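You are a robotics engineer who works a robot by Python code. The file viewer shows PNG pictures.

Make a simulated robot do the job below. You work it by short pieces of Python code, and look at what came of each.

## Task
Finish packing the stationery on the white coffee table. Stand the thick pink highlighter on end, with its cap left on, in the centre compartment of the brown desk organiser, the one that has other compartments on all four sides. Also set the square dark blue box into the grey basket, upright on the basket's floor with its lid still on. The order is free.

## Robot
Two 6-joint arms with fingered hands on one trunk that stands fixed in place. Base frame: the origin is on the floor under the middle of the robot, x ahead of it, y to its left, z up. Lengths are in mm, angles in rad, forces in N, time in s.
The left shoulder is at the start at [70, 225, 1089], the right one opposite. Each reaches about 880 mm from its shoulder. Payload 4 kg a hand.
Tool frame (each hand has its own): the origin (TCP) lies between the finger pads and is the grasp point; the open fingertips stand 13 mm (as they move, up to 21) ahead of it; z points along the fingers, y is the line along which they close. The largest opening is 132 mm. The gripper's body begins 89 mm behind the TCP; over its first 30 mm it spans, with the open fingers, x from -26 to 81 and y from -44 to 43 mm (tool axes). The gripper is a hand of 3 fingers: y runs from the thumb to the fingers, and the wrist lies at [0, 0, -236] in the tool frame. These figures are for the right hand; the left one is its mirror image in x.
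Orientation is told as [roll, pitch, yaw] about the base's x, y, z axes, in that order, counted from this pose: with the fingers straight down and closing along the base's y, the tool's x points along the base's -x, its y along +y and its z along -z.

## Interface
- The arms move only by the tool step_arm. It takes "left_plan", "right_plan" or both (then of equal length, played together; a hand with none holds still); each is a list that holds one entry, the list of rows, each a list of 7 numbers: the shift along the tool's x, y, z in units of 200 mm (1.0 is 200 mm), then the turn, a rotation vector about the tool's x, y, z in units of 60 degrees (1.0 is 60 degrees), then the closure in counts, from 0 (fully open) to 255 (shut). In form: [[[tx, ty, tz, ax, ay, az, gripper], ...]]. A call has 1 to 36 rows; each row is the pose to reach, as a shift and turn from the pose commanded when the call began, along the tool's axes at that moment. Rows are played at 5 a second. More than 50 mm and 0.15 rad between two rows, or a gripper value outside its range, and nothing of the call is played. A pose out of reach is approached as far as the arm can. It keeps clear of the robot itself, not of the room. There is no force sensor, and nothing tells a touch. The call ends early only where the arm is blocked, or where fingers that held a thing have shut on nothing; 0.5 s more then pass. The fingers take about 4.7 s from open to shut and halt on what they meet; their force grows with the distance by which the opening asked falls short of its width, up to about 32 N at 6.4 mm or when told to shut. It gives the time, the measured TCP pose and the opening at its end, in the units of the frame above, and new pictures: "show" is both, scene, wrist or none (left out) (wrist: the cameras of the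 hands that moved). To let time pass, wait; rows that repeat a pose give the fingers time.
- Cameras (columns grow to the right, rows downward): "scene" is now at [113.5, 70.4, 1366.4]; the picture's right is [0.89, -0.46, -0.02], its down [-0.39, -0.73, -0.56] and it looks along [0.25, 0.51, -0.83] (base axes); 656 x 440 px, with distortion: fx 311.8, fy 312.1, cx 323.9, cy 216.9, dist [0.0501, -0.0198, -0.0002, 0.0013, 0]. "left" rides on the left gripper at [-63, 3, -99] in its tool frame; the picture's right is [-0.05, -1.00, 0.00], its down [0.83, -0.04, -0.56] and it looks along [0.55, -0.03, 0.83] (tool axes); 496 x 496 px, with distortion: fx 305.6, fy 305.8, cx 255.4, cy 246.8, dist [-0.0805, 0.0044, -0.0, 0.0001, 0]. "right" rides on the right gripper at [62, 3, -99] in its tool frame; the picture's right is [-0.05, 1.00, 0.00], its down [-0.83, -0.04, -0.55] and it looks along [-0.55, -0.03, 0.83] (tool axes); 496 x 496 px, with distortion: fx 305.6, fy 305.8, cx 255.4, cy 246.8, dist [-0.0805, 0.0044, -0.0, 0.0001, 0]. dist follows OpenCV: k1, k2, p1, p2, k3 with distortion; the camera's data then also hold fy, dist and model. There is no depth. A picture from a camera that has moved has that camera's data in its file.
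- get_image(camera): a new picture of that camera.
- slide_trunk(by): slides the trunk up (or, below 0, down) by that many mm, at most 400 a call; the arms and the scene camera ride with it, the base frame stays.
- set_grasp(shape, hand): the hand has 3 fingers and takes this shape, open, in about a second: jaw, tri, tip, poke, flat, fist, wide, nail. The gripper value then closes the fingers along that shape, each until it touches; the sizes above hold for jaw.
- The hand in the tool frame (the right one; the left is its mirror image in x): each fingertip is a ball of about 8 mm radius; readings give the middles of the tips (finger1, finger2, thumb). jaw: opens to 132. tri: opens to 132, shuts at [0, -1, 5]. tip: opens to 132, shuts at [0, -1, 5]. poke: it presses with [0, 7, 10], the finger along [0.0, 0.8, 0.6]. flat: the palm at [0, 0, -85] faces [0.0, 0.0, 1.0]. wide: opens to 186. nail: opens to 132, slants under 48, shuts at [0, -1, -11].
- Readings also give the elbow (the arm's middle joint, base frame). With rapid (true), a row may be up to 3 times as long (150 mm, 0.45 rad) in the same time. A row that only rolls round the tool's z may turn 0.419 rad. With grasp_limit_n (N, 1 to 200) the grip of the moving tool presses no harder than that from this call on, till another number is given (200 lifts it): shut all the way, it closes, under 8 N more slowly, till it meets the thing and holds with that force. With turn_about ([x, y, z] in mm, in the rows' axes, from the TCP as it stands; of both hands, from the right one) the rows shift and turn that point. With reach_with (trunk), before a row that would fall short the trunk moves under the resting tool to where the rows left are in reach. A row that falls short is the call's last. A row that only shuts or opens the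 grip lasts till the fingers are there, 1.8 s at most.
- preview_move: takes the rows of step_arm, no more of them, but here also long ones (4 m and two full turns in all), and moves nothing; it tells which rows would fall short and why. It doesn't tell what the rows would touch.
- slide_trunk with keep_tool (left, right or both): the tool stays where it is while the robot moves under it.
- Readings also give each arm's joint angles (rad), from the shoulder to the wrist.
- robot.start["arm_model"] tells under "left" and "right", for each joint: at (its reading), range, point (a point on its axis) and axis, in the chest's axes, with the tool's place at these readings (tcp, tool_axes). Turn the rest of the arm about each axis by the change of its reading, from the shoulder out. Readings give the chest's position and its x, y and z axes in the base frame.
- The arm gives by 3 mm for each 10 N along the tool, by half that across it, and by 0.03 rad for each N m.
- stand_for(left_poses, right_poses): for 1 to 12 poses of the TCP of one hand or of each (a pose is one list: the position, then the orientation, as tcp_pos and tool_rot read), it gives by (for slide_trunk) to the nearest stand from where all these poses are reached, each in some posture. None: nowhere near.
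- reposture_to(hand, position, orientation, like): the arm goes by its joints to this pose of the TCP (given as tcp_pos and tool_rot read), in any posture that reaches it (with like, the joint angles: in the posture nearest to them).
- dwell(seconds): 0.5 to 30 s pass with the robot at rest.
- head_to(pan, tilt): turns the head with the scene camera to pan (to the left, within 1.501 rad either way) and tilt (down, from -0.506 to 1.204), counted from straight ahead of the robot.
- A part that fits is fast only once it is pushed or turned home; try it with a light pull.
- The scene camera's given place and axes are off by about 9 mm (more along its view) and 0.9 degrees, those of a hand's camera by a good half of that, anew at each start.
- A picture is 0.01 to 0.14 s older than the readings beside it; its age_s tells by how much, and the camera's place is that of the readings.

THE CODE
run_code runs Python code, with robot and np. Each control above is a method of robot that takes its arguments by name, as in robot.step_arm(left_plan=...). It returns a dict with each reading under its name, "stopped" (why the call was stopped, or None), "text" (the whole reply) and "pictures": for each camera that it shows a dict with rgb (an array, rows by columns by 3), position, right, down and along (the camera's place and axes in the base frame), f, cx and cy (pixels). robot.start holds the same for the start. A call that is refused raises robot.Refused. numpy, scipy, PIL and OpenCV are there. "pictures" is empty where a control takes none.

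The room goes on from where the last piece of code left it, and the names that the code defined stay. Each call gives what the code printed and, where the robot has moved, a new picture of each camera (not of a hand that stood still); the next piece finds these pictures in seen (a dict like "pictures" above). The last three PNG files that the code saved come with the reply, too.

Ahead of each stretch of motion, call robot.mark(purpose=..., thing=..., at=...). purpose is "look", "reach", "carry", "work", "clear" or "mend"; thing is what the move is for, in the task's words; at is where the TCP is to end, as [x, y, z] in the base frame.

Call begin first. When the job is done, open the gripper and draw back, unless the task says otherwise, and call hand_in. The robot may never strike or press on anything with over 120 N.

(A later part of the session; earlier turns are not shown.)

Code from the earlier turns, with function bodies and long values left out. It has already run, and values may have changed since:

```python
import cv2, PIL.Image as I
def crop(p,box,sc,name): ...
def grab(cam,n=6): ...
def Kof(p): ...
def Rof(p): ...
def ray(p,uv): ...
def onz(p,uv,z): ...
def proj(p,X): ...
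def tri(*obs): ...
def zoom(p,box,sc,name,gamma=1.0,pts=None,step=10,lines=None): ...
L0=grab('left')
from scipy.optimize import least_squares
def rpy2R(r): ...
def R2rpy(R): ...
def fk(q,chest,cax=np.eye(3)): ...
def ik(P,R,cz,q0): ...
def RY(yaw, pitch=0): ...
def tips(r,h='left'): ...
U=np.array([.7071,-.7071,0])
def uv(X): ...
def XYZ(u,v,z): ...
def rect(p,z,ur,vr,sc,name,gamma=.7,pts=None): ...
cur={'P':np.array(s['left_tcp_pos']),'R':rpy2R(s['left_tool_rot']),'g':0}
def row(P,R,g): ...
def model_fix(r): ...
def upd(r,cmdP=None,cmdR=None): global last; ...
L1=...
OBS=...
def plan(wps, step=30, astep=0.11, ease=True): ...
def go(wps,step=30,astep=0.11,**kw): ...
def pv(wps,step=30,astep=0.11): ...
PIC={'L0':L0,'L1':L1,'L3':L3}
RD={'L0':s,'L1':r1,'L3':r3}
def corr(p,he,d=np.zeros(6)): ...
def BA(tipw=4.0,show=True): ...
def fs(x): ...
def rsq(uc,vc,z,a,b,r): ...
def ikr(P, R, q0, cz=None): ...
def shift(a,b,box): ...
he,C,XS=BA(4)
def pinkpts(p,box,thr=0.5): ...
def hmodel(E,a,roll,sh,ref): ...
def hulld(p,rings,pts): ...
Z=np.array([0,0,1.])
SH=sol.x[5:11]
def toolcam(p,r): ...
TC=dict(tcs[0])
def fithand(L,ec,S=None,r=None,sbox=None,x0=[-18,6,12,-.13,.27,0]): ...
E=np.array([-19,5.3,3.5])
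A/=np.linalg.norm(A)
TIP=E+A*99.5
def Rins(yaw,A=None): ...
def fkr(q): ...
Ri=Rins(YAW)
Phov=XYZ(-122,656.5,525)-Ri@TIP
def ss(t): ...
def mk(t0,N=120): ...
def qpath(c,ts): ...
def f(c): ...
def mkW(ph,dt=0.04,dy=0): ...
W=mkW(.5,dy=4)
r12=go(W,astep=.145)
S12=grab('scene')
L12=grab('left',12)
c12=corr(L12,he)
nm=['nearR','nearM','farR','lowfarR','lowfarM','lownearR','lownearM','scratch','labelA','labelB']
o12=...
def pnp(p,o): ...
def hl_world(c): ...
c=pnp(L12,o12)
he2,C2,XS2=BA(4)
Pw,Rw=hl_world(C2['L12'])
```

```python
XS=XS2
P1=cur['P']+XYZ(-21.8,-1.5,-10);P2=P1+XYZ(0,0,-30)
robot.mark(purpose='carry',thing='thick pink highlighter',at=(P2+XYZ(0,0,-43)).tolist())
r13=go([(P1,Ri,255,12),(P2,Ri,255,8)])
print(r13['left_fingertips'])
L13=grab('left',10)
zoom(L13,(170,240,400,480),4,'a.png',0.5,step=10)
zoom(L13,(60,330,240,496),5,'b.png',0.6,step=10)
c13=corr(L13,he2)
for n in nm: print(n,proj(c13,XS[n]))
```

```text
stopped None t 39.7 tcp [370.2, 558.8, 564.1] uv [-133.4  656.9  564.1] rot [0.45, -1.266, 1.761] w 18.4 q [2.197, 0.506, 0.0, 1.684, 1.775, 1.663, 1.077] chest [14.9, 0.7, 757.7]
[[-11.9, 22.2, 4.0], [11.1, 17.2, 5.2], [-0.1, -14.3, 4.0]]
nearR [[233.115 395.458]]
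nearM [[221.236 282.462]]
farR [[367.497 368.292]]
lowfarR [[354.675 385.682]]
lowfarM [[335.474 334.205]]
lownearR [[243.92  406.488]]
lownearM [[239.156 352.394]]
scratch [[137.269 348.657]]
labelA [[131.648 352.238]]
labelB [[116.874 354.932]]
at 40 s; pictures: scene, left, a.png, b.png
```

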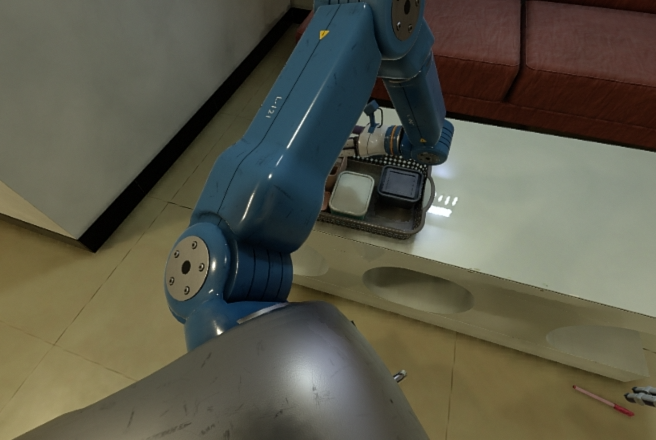

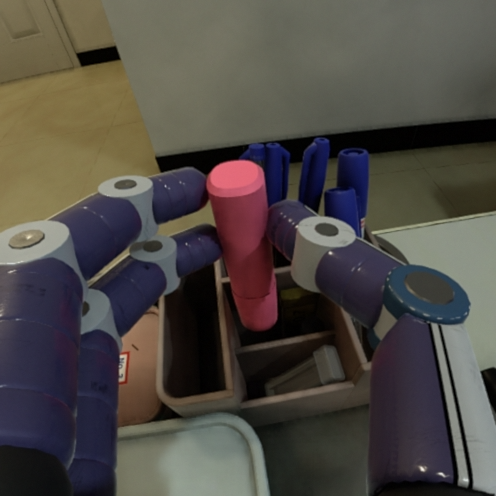

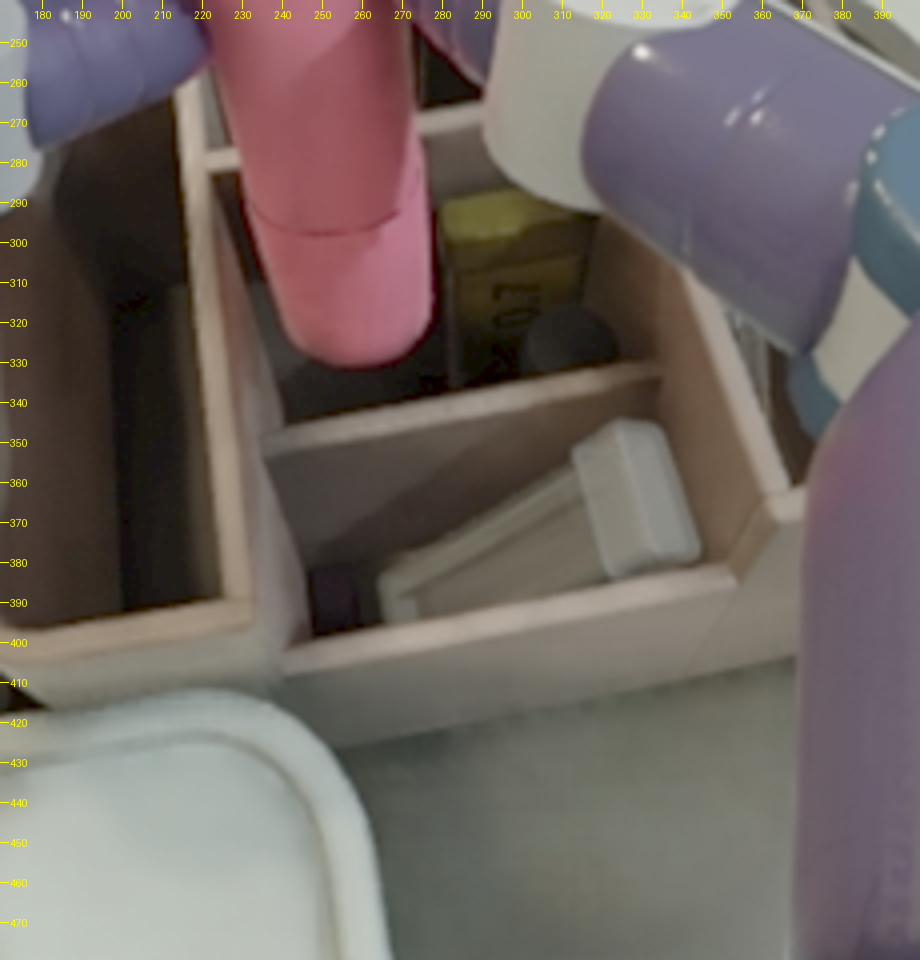

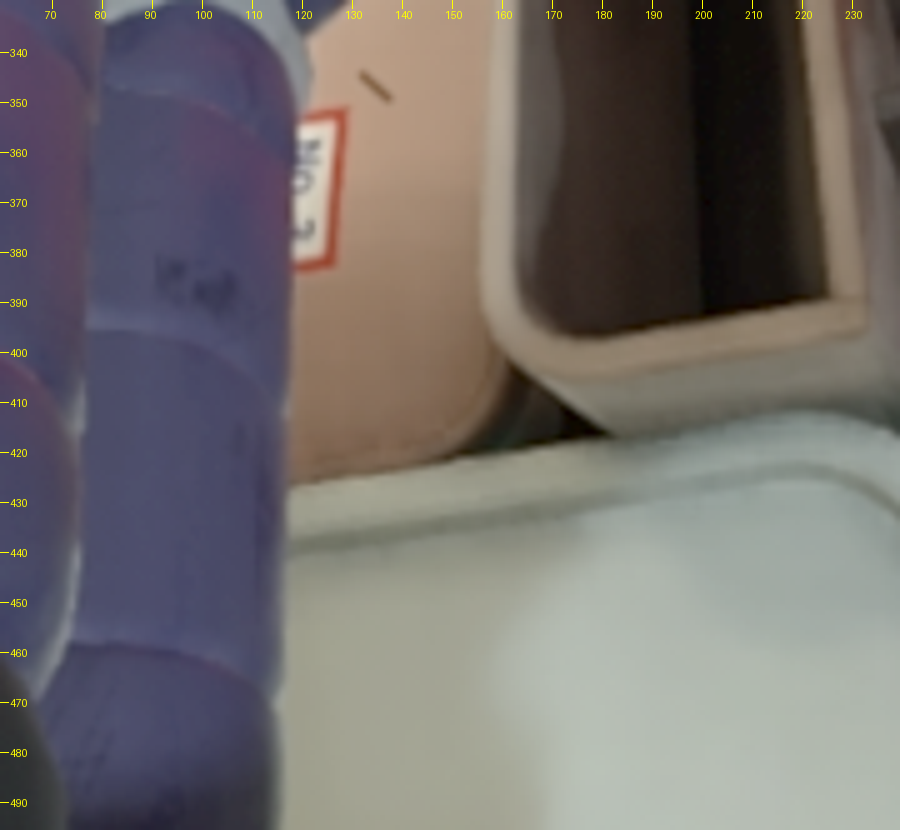

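```python
he=he2
o13={'nearR':(229,392.3),'nearM':(217.5,280.3),'farR':(364.3,366.5),'lowfarR':(352,383.7),'lowfarM':(334,331.8),'lownearR':(239.5,405),'lownearM':(235,351),'scratch':(134.6,346.8),'labelA':(129,351.2)}
c=pnp(L13,o13);Pw,Rw=hl_world(c);print('tcp',uv(Pw),'tip',uv(Pw+Rw@TIP),'top',uv(Pw+Rw@E))
print([uv(Pw+Rw@np.array(t)) for t in r13['left_fingertips']])
print('yellow edge',uv(onz(c,(280.5,297),479)),uv(onz(c,(283,335),440)))
for n,a,b in [('markerA',(332,184),(353.5,151.5)),('markerB',(325,214),(339,189)),('pen1',(306,177),(321,140)),('pen2',(267,181),(272,145))]:
    X,e=tri((C2['L12'],a),(c,b));print(n,uv(X),e)
sq=lambda u0,u1,v0,v1,z:np.array([XYZ(u0,v0,z),XYZ(u1,v0,z),XYZ(u1,v1,z),XYZ(u0,v1,z),XYZ(u0,v0,z)])
rg=hmodel(E,A,.2,SH,Z)
zoom(L13,(190,120,400,410),4,'a.png',0.5,lines=[proj(c,sq(-154.5,-124.5,638,671,z)) for z in (483,)]+[proj(TC,rg[-2])])
```

```text
pnp [ 2.433  0.76  -2.125 -0.     0.004  0.001] [-0.4  0.9  0.3 -0.2  0.1 -0.5 -0.   0.2 -1.1  0.4  0.7 -0.3  0.9 -0.5 -0.2  0.3 -0.3 -0.5  0.5  0.2 -0.4 -0.   0.4  0.1]
tcp [-130.7  657.1  563.9] tip [-139.8  655.3  482.3] top [-139.6  655.5  581.8]
[array([-140.9,  637.8,  577.1]), array([-135.5,  638.9,  554.2]), array([-132.3,  671.5,  561. ])]
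yellow edge [-149.6  671.   479. ] [-141.7  670.5  440. ]
markerA [-194.2  722.7  546. ] [0.4, 0.4]
markerB [-191.   717.5  521.7] [1.1, 1.1]
pen1 [-192.9  702.9  556.8] [0.2, 0.2]
pen2 [-194.7  676.8  556.9] [0.3, 0.3]
at 40 s; pictures: a.png
```

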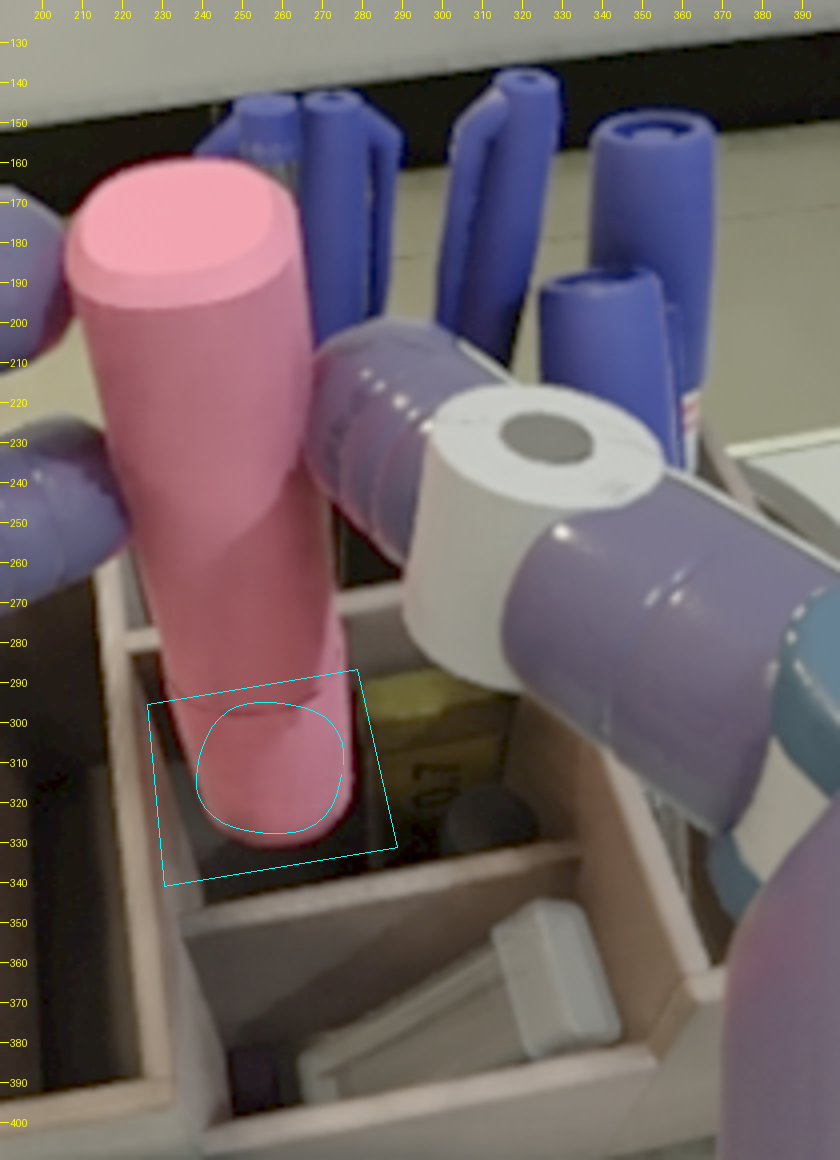

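```python
P3=cur['P']+XYZ(-0.3,-0.7,-42)
robot.mark(purpose='carry',thing='thick pink highlighter',at=P3.tolist())
r14=go([(P3,Ri,255,7)])
print(r14['left_fingertips'])
L14=grab('left',8)
zoom(L14,(130,100,430,480),3,'a.png',0.5,step=10)
c14=corr(L14,he)
for n in nm: print(n,proj(c14,XS[n]))
```

```text
stopped None t 41.6 tcp [370.2, 559.2, 524.2] uv [-133.6  657.2  524.2] rot [0.454, -1.267, 1.758] w 12.4 q [2.075, 0.48, 0.0, 1.63, 1.798, 1.595, 1.114] chest [15.0, 0.6, 757.7]
[[-11.7, 19.7, 4.2], [11.3, 10.4, 4.3], [-0.3, -7.6, 2.0]]
nearR [[212.624 369.327]]
nearM [[203.839 235.777]]
farR [[390.808 334.195]]
lowfarR [[371.239 361.646]]
lowfarM [[345.227 300.515]]
lownearR [[229.958 387.988]]
lownearM [[225.808 322.578]]
scratch [[107.218 323.396]]
labelA [[100.527 327.617]]
labelB [[ 83.006 330.672]]
at 42 s; pictures: scene, left, a.png
```

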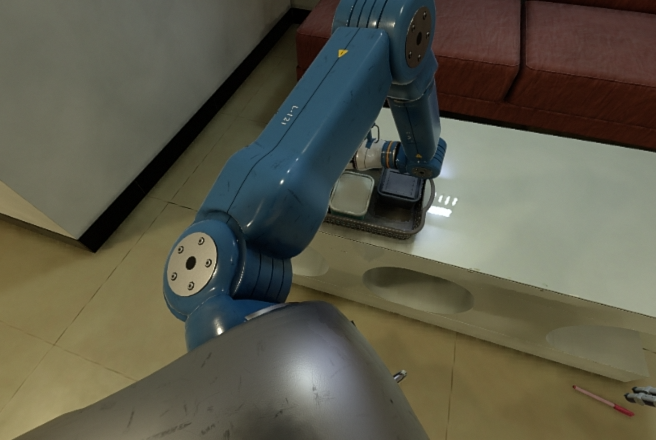

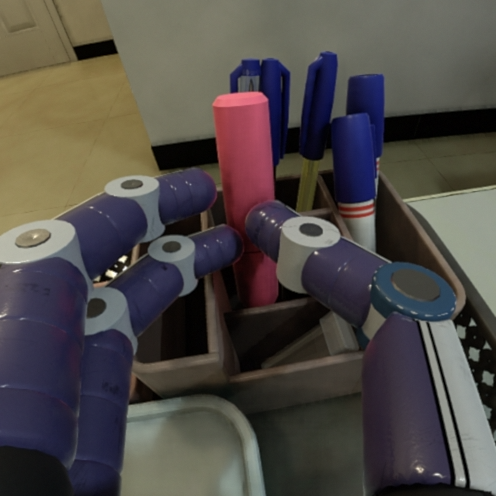

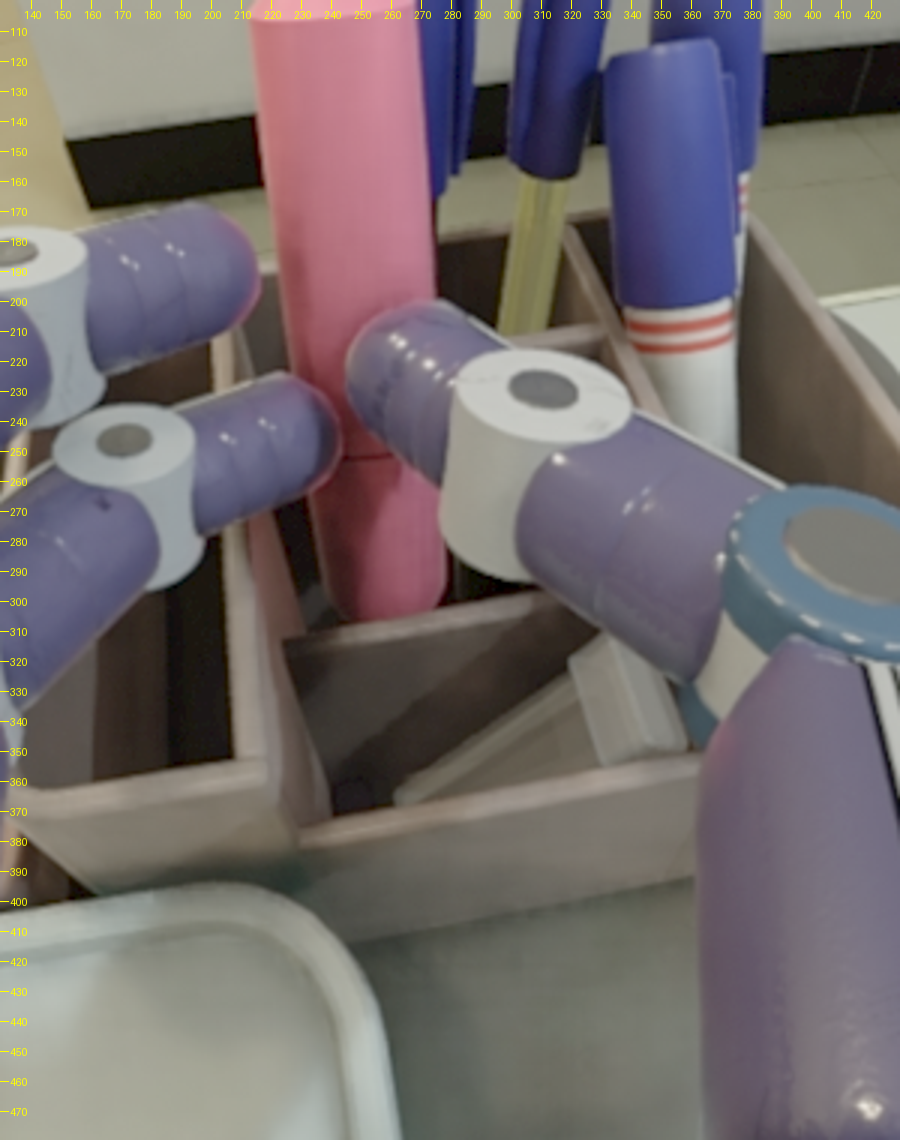

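```python
L14=grab('left',20)
def enh(p,box,sc,name,hi=60,**k):
    q=dict(p);q['rgb']=np.clip(p['rgb'].astype(float)/hi*255,0,255).astype(np.uint8);zoom(q,box,sc,name,0.8,**k)
enh(L0,(25,90,135,195),9,'a.png',70)
enh(L13,(210,260,350,365),7,'b.png',45)
enh(L14,(195,220,320,340),8,'c.png',70)
```

```text
at 42 s; pictures: a.png, b.png, c.png
```

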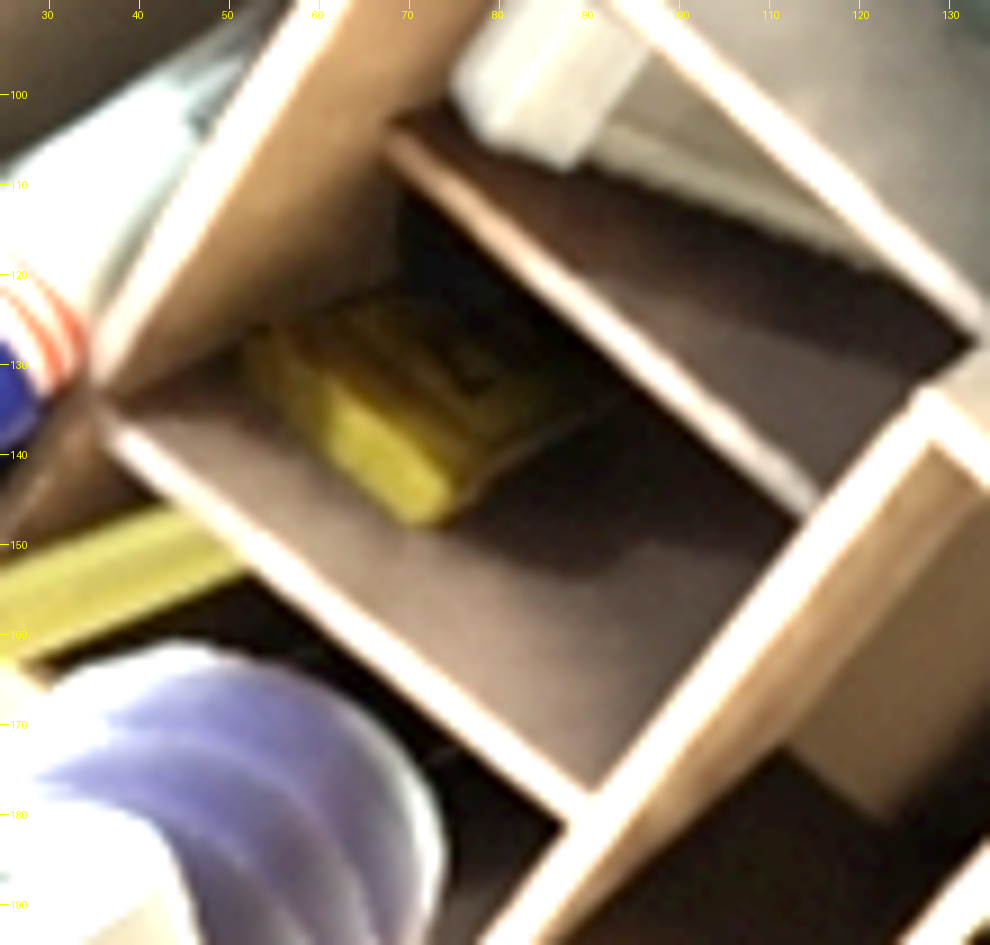

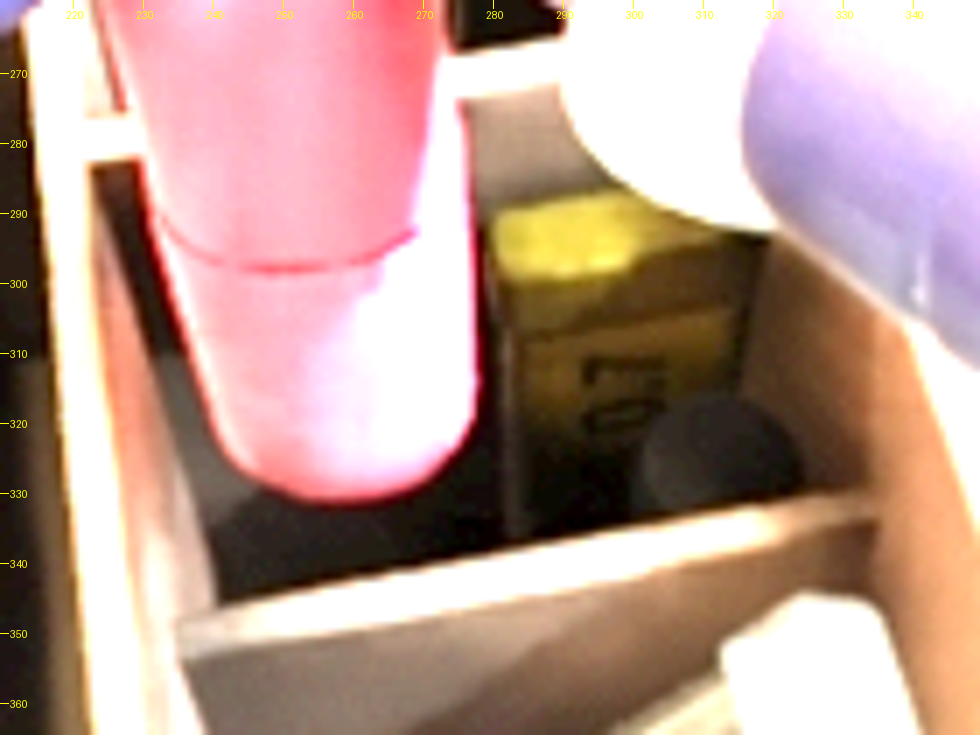

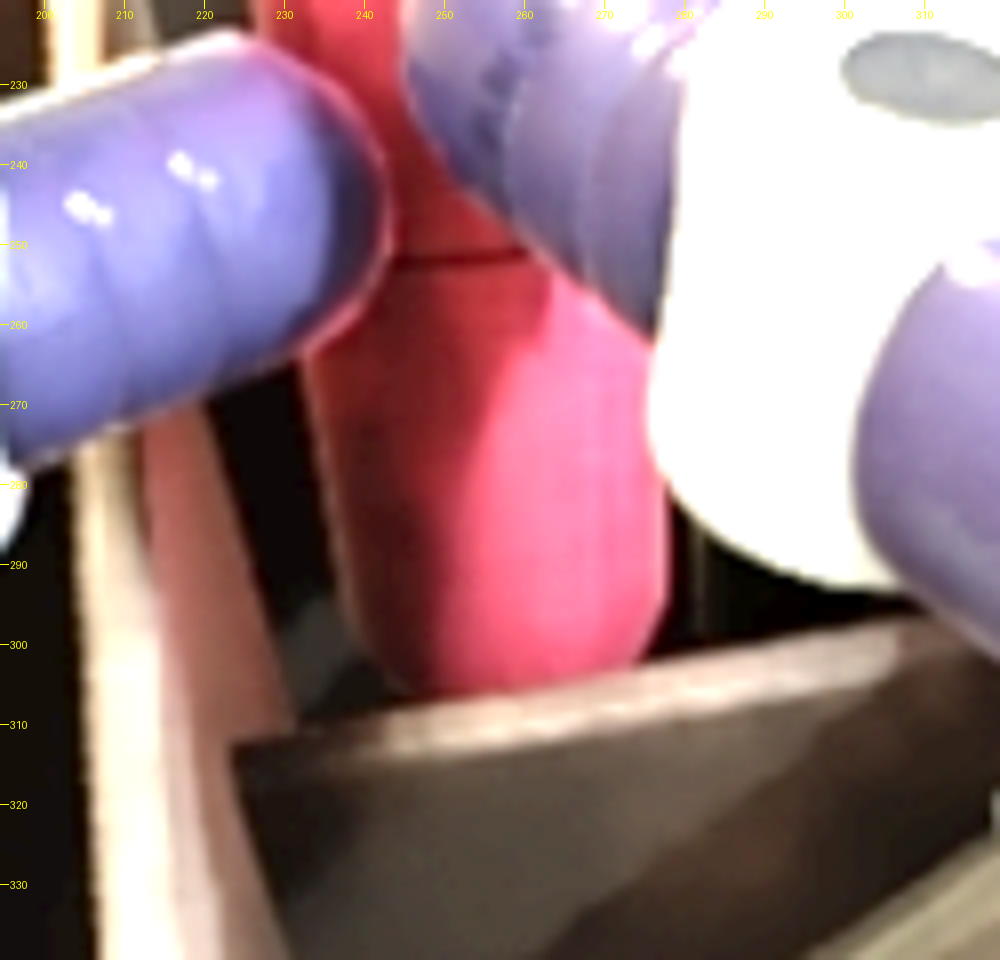

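```python
enh(L12,(220,270,330,350),9,'a.png',60)
enh(L1,(222,432,285,485),14,'b.png',80)
o14={'nearR':(212.5,357),'lownearR':(229,379),'lownearM':(224.5,316.3)}
zoom(L14,(190,70,400,330),4,'c.png',0.6)
```

```text
at 42 s; pictures: a.png, b.png, c.png
```

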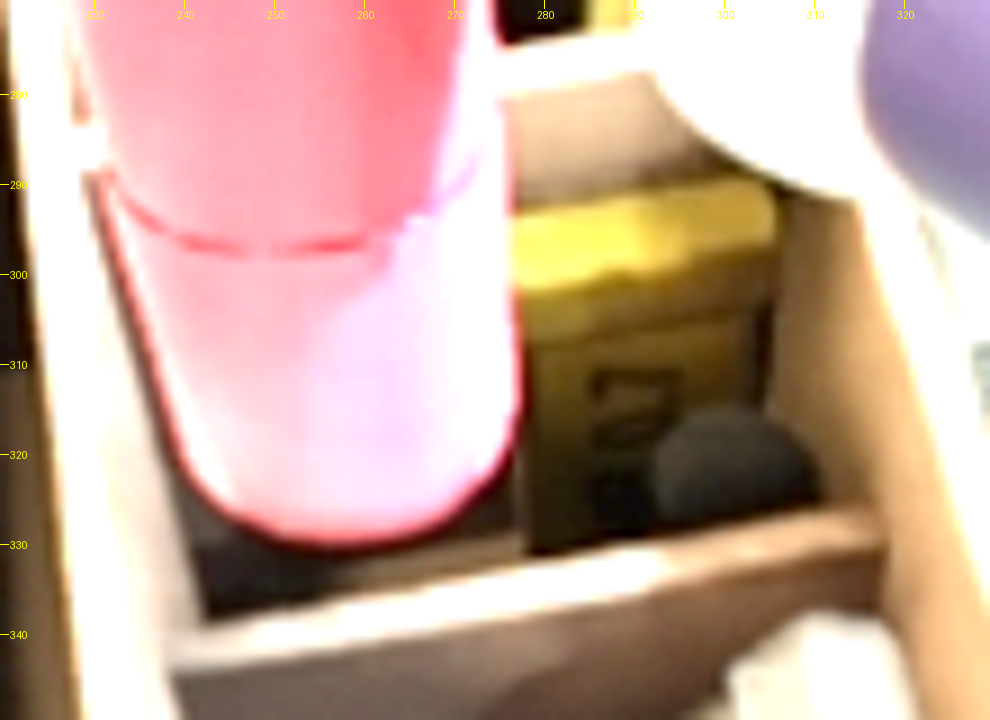

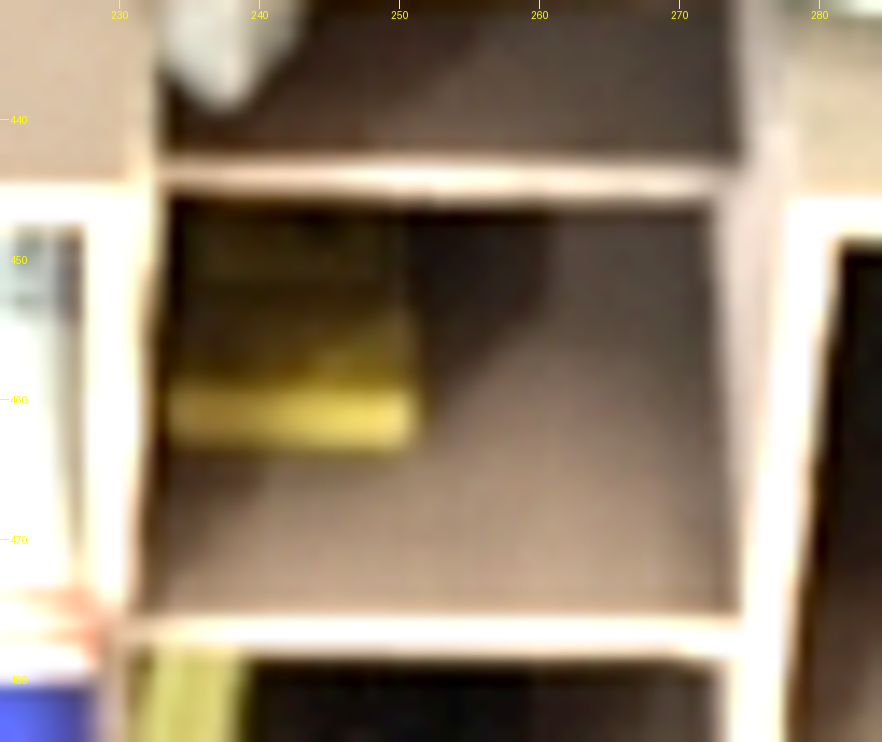

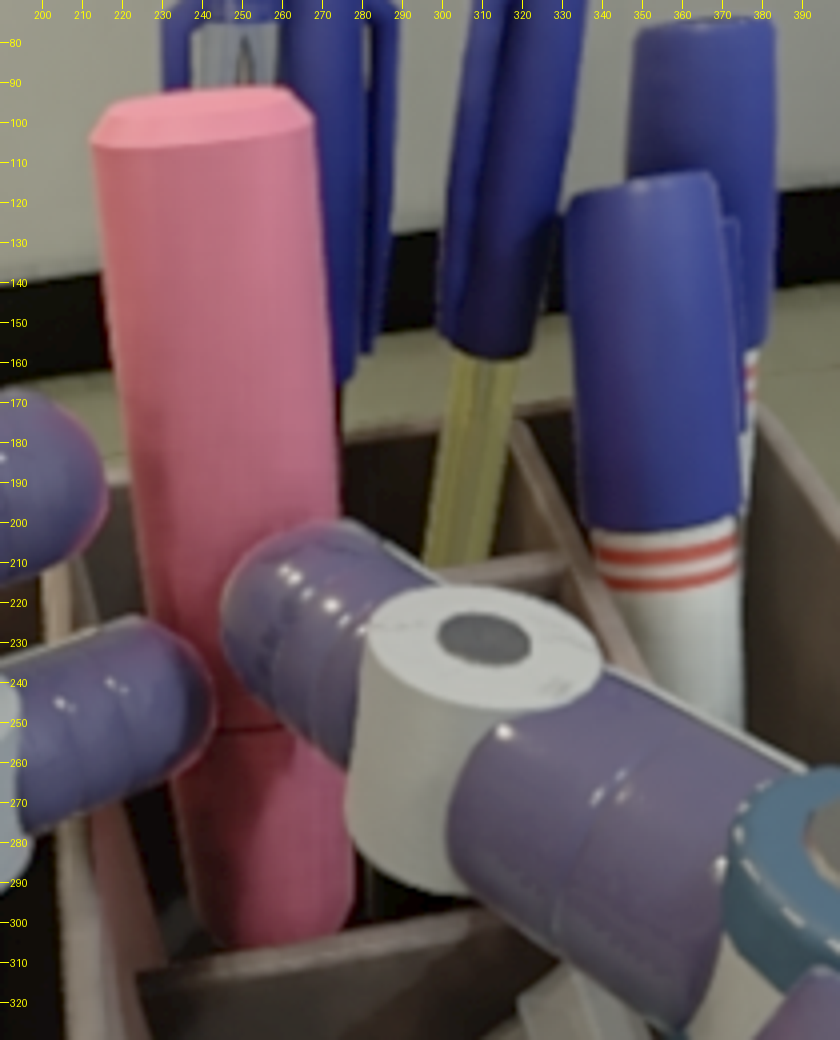

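```python
# silhouette points picked by hand
pp=np.array([(212.3,104),(214.5,125),(217.8,150),(221.5,180),(224.5,205),(226.3,221),(232.3,265),(234.8,281),(237.8,295),(240.5,302),(244,305.5),(275.3,300),(277.8,293),(278,283),(274.3,195),(273,170),(271.3,145),(269.5,120),(268,99.5),(261,91.3),(245,91.3),(230,92.7),(218,96)])
def f(x):
    a=np.array([1,x[3],x[4]]);rg=hmodel(x[:3],a,x[5],SH,Z)
    sm=proj(TC,rg[3]+a/np.linalg.norm(a)*.5);ch=proj(TC,rg[1])
    return np.r_[hulld(TC,rg,pp)[0],x[5]*3,(sm[:,1].max()-252)*2,(ch[:,1].max()-106.5)]
so=least_squares(f,[-45,5,20,-.1,0,0.01],x_scale='jac');x=so.x;print(x,so.fun.round(1))
E2=x[:3];A2=np.array([1,x[3],x[4]]);A2/=np.linalg.norm(A2)
o14={'nearR':(212.5,357),'lownearR':(229,379),'lownearM':(224.5,314.5),'farM':(330,210.5)}
c14=pnp(L14,o14);Pw,Rw=hl_world(c14);print('tcp',uv(Pw),'tip',uv(Pw+Rw@(E2+A2*SH[0])),'top',uv(Pw+Rw@E2),'axis',uv(Rw@A2*100))
print([uv(Pw+Rw@np.array(t)) for t in r14['left_fingertips']])
def onu(p,px,u):
    o,d=ray(p,px);return uv(o+d*(u-o@U)/(d@U))
print('floor line?',onu(C2['L12'],(270,330),-154.5))
zoom(L14,(0,0,496,496),2,'a.png',0.55,step=20,lines=[proj(TC,g) for g in hmodel(E2,A2,x[5],SH,Z)],pts=[proj(c14,XS[n])[0] for n in nm+['farM','nearL']])
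S14=grab('scene');zoom(S14,(290,110,460,250),6,'b.png',0.6)
zoom(S12,(290,110,460,250),6,'c.png',0.6)
```

```text
[-42.119   5.09   19.356  -0.12    0.053  -0.267] [ 0.3  0.3 -0.3 -0.7 -0.3  0.1  0.5  0.5 -0.4 -0.5 -0.7 -0.9 -0.2  0.3 -0.3 -0.4 -0.3 -0.2 -0.1  1.  -0.8 -0.5 -0.6 -0.8 -1.1  1.5]
pnp [ 1.583 -3.165 -2.06   0.011 -0.006  0.014] [-0.2  0.7 -0.1 -0.2  1.4  0.  -1.1 -0.7  0.3 -0.6 -0.4  1.1 -0.6  1.4]
tcp [-130.3  655.2  521.2] tip [-138.4  655.8  459.3] top [-160.1  658.6  556.9] axis [ 21.7  -2.8 -97.6]
[array([-140. ,  638. ,  533.6]), array([-133. ,  643.7,  510.5]), array([-131.2,  662.9,  520.1])]
floor line? [-154.5  665.3  415.8]
at 42 s; pictures: a.png, b.png, c.png
```

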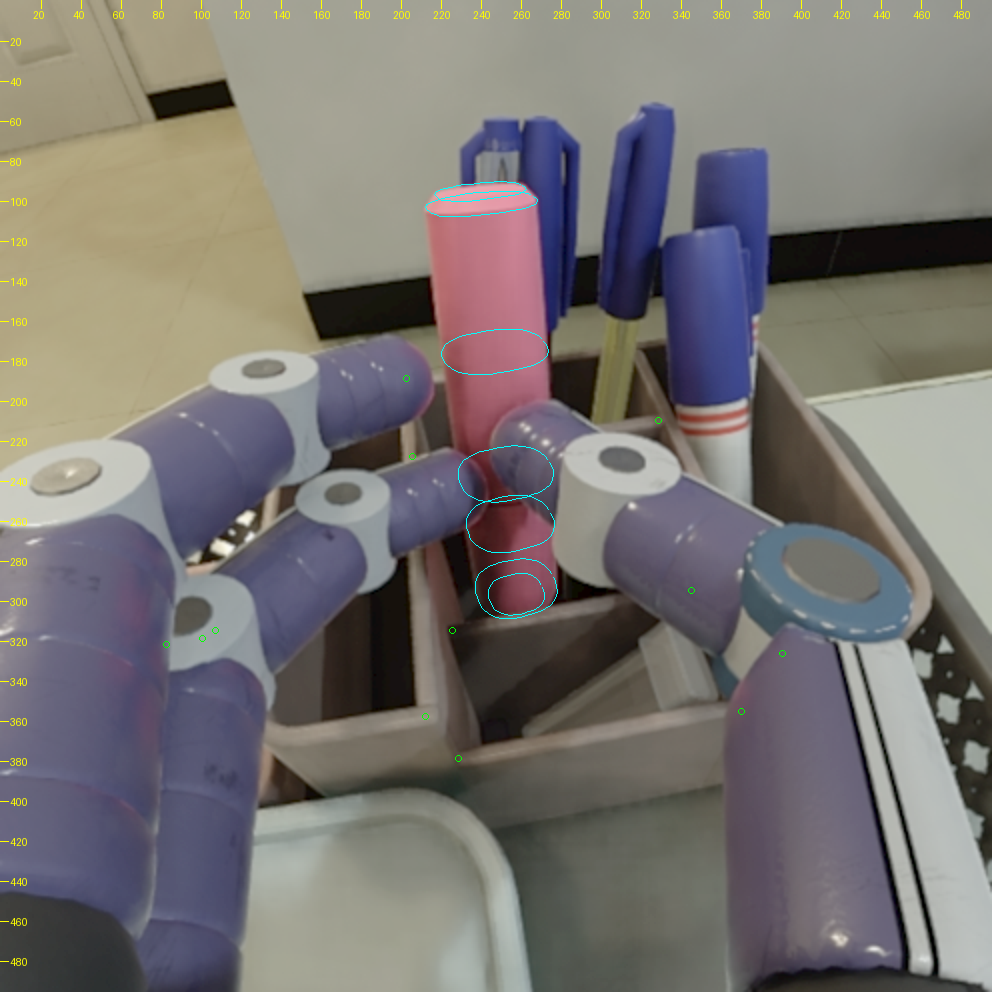

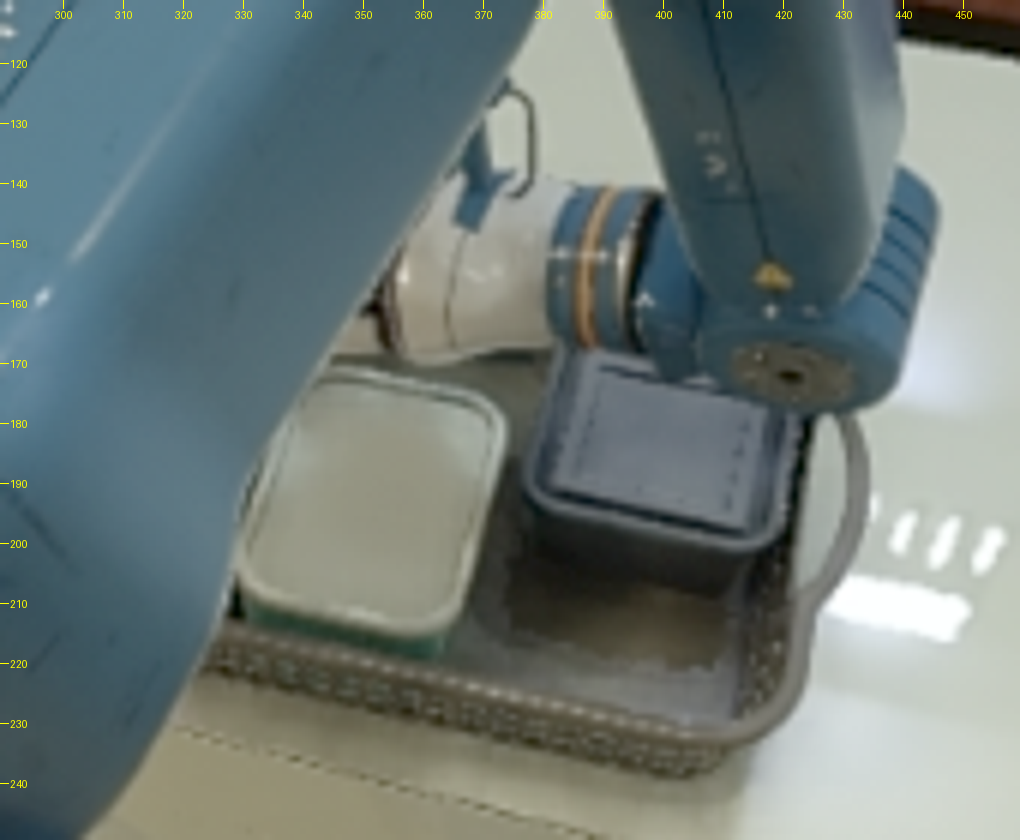

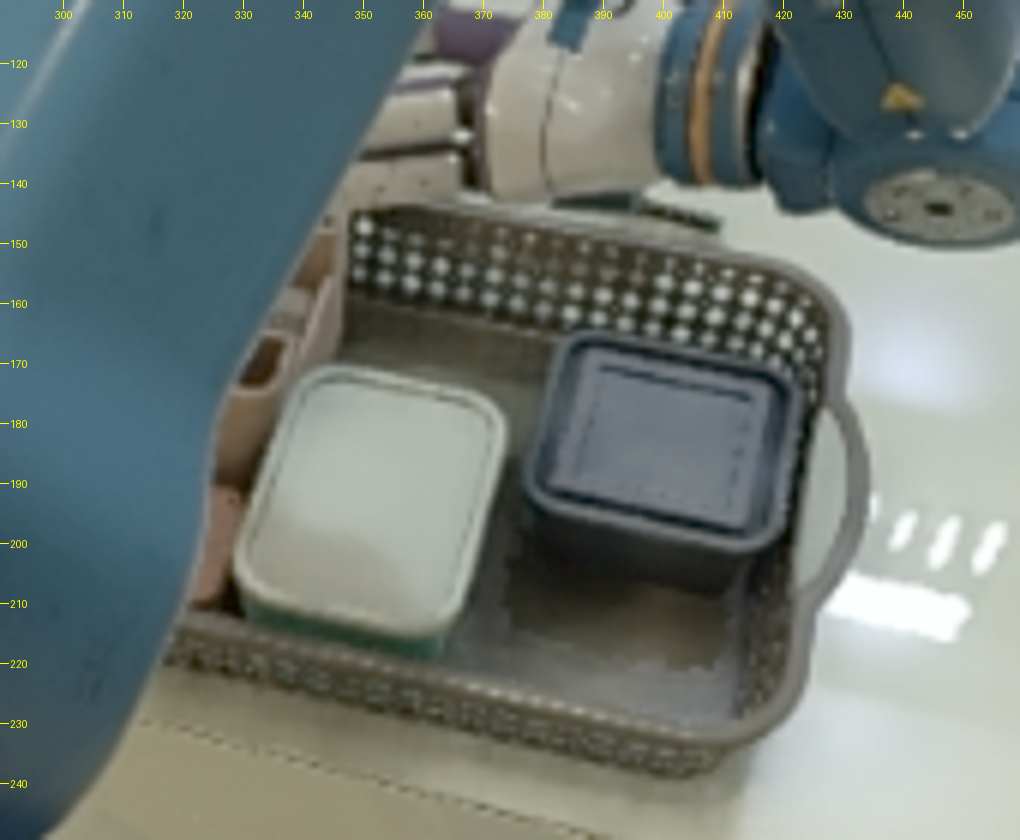

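```python
print('ball',uv(tri((C2['L12'],(301,322.5)),(c,(312.5,327)))[0]))
robot.mark(purpose='clear',thing='thick pink highlighter',at=cur['P'].tolist())
r15=go([(cur['P'],Ri,190)])
L15=grab('left',12)
zoom(L15,(130,40,430,420),3,'a.png',0.5,step=10)
```

```text
ball [-131.5  687.4  468.7]
stopped None t 42.8 tcp [369.4, 560.2, 523.7] uv [-134.9  657.3  523.7] rot [0.454, -1.265, 1.758] w 34.1 q [2.075, 0.482, 0.0, 1.628, 1.798, 1.593, 1.114] chest [15.0, 0.7, 757.7]
at 43 s; pictures: scene, left, a.png
```

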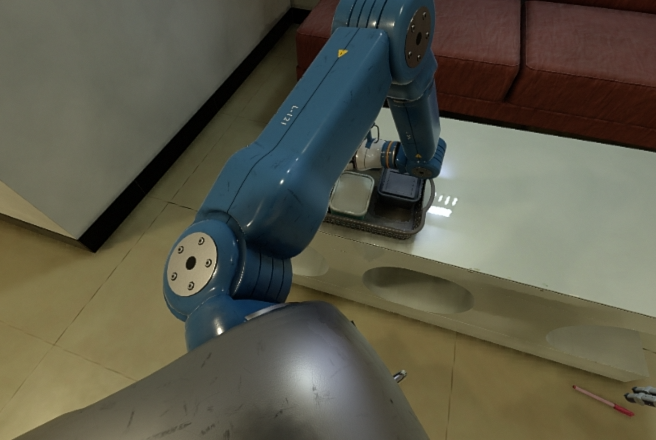

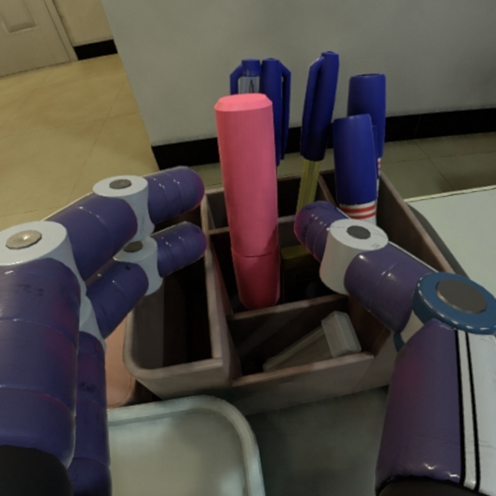

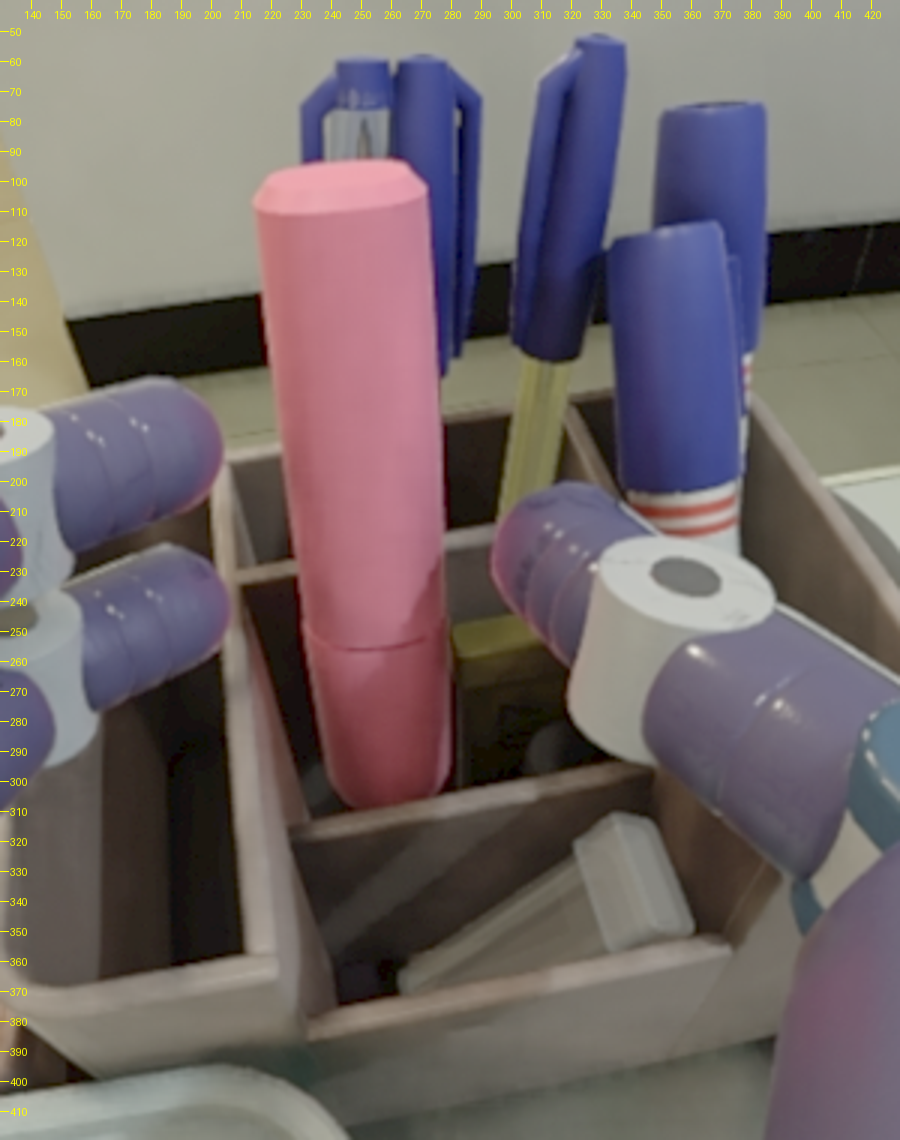

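```python
L15=grab('left',30)
enh(L15,(200,215,360,330),7,'a.png',45)
zoom(L15,(200,80,300,325),5,'b.png',0.6,step=10)
zoom(L15,(190,170,400,400),5,'c.png',0.5,step=10)
print('patch L13',onu(c,(232,310),-154.5),'L14',onu(c14,(234,294),-154.5))
print('digit7',tri((C2['L0'],(76,130)),(C2['L6'],(217,470)),(C2['L12'],(290,313)),(c,(298.5,313))),uv(tri((C2['L0'],(76,130)),(C2['L6'],(217,470)),(C2['L12'],(290,313)),(c,(298.5,313)))[0]))
```

```text
patch L13 [-154.5  638.8  464.2] L14 [-154.5  641.7  439.6]
digit7 (array([378.8, 586. , 459.5]), [0.6, 0.4, 0.3, 0.2]) [-146.5  682.2  459.5]
at 43 s; pictures: a.png, b.png, c.png
```

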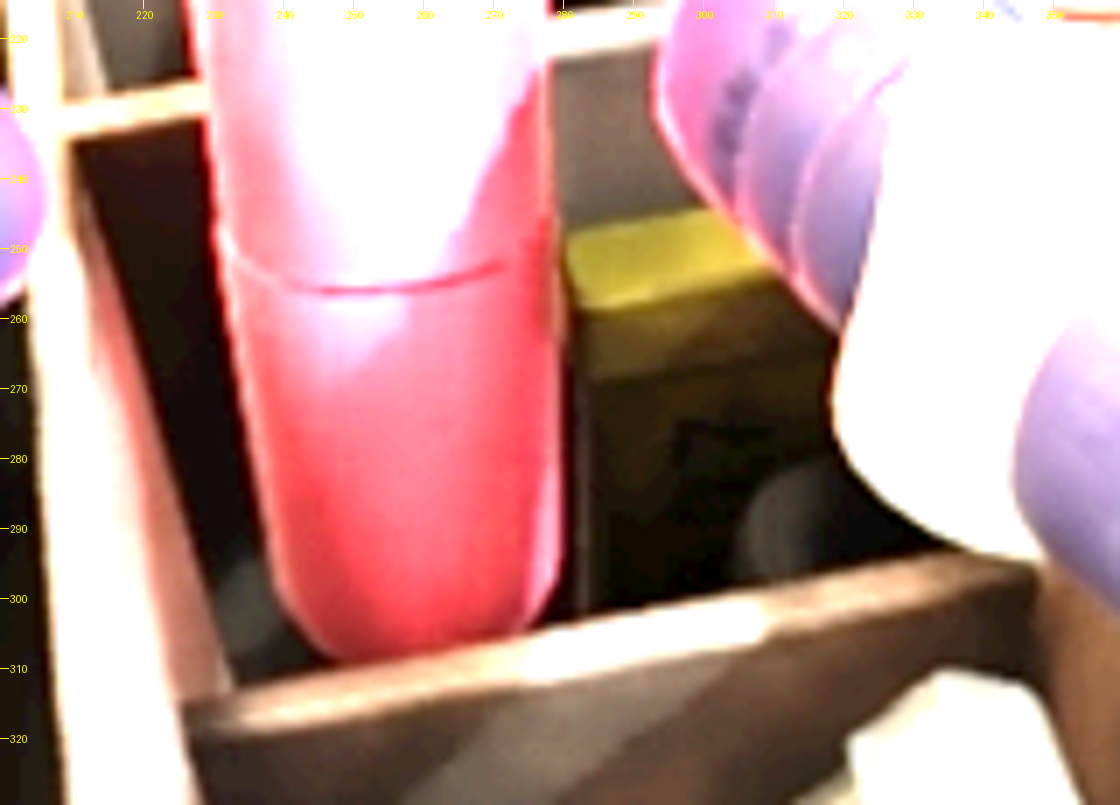

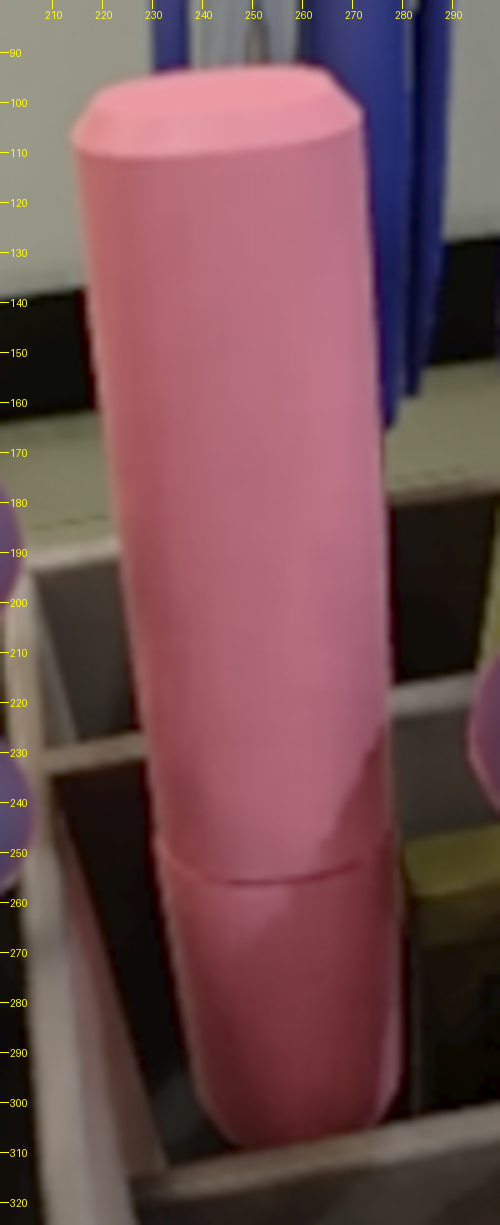

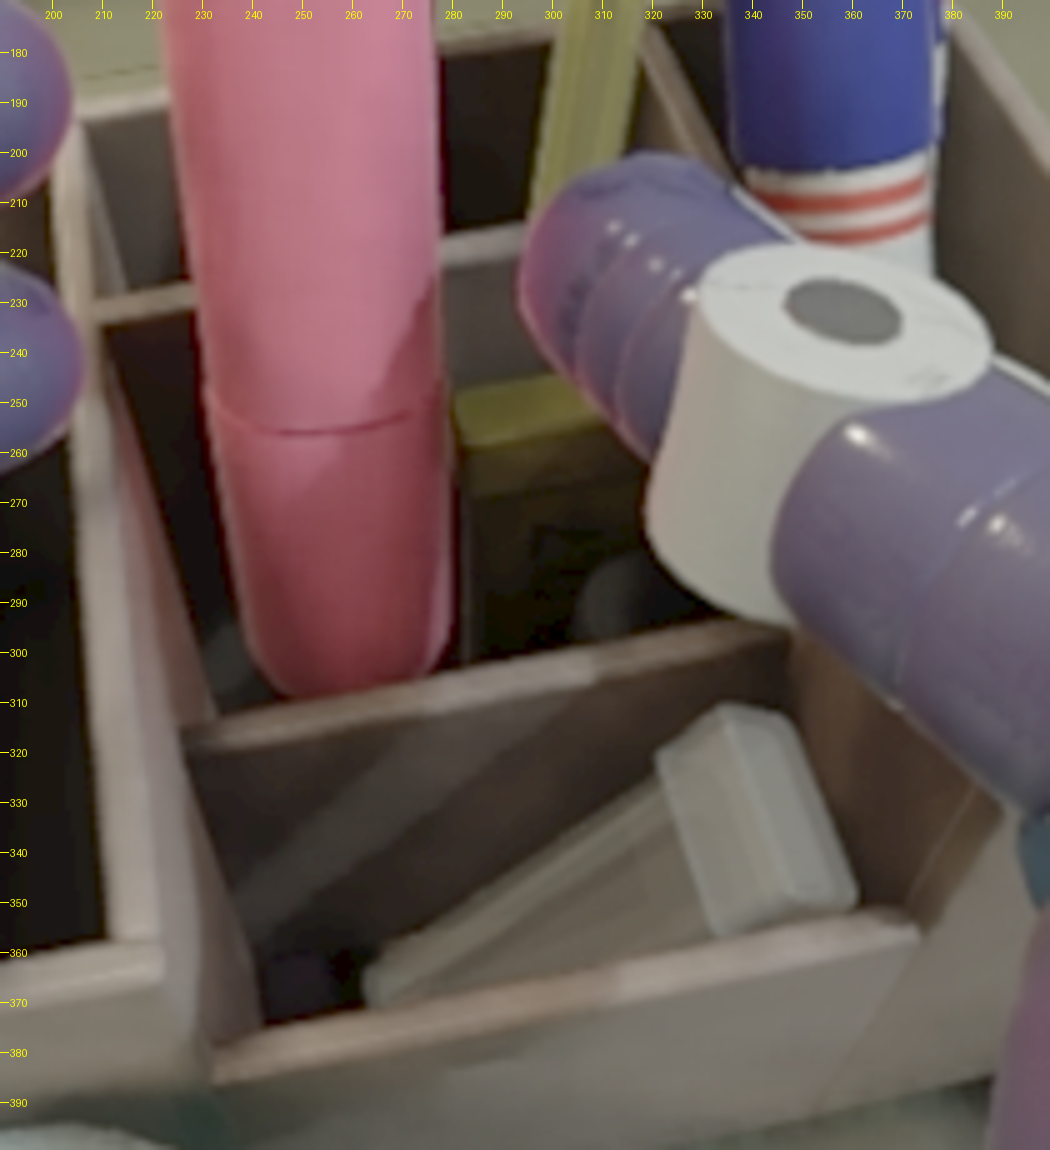

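```python
def enh2(p,box,sc,name,hi=30,**k):
    q=dict(p);a=cv2.GaussianBlur(p['rgb'].astype(np.float32),(0,0),0.5);q['rgb']=np.clip(a/hi*255,0,255).astype(np.uint8);zoom(q,box,sc,name,1.0,step=5,**k)
enh2(L0,(55,100,125,165),14,'a.png',26)
enh2(L13,(225,295,340,360),9,'b.png',18)
enh2(L12,(230,300,325,350),11,'c.png',25)
```

```text
at 43 s; pictures: a.png, b.png, c.png
```

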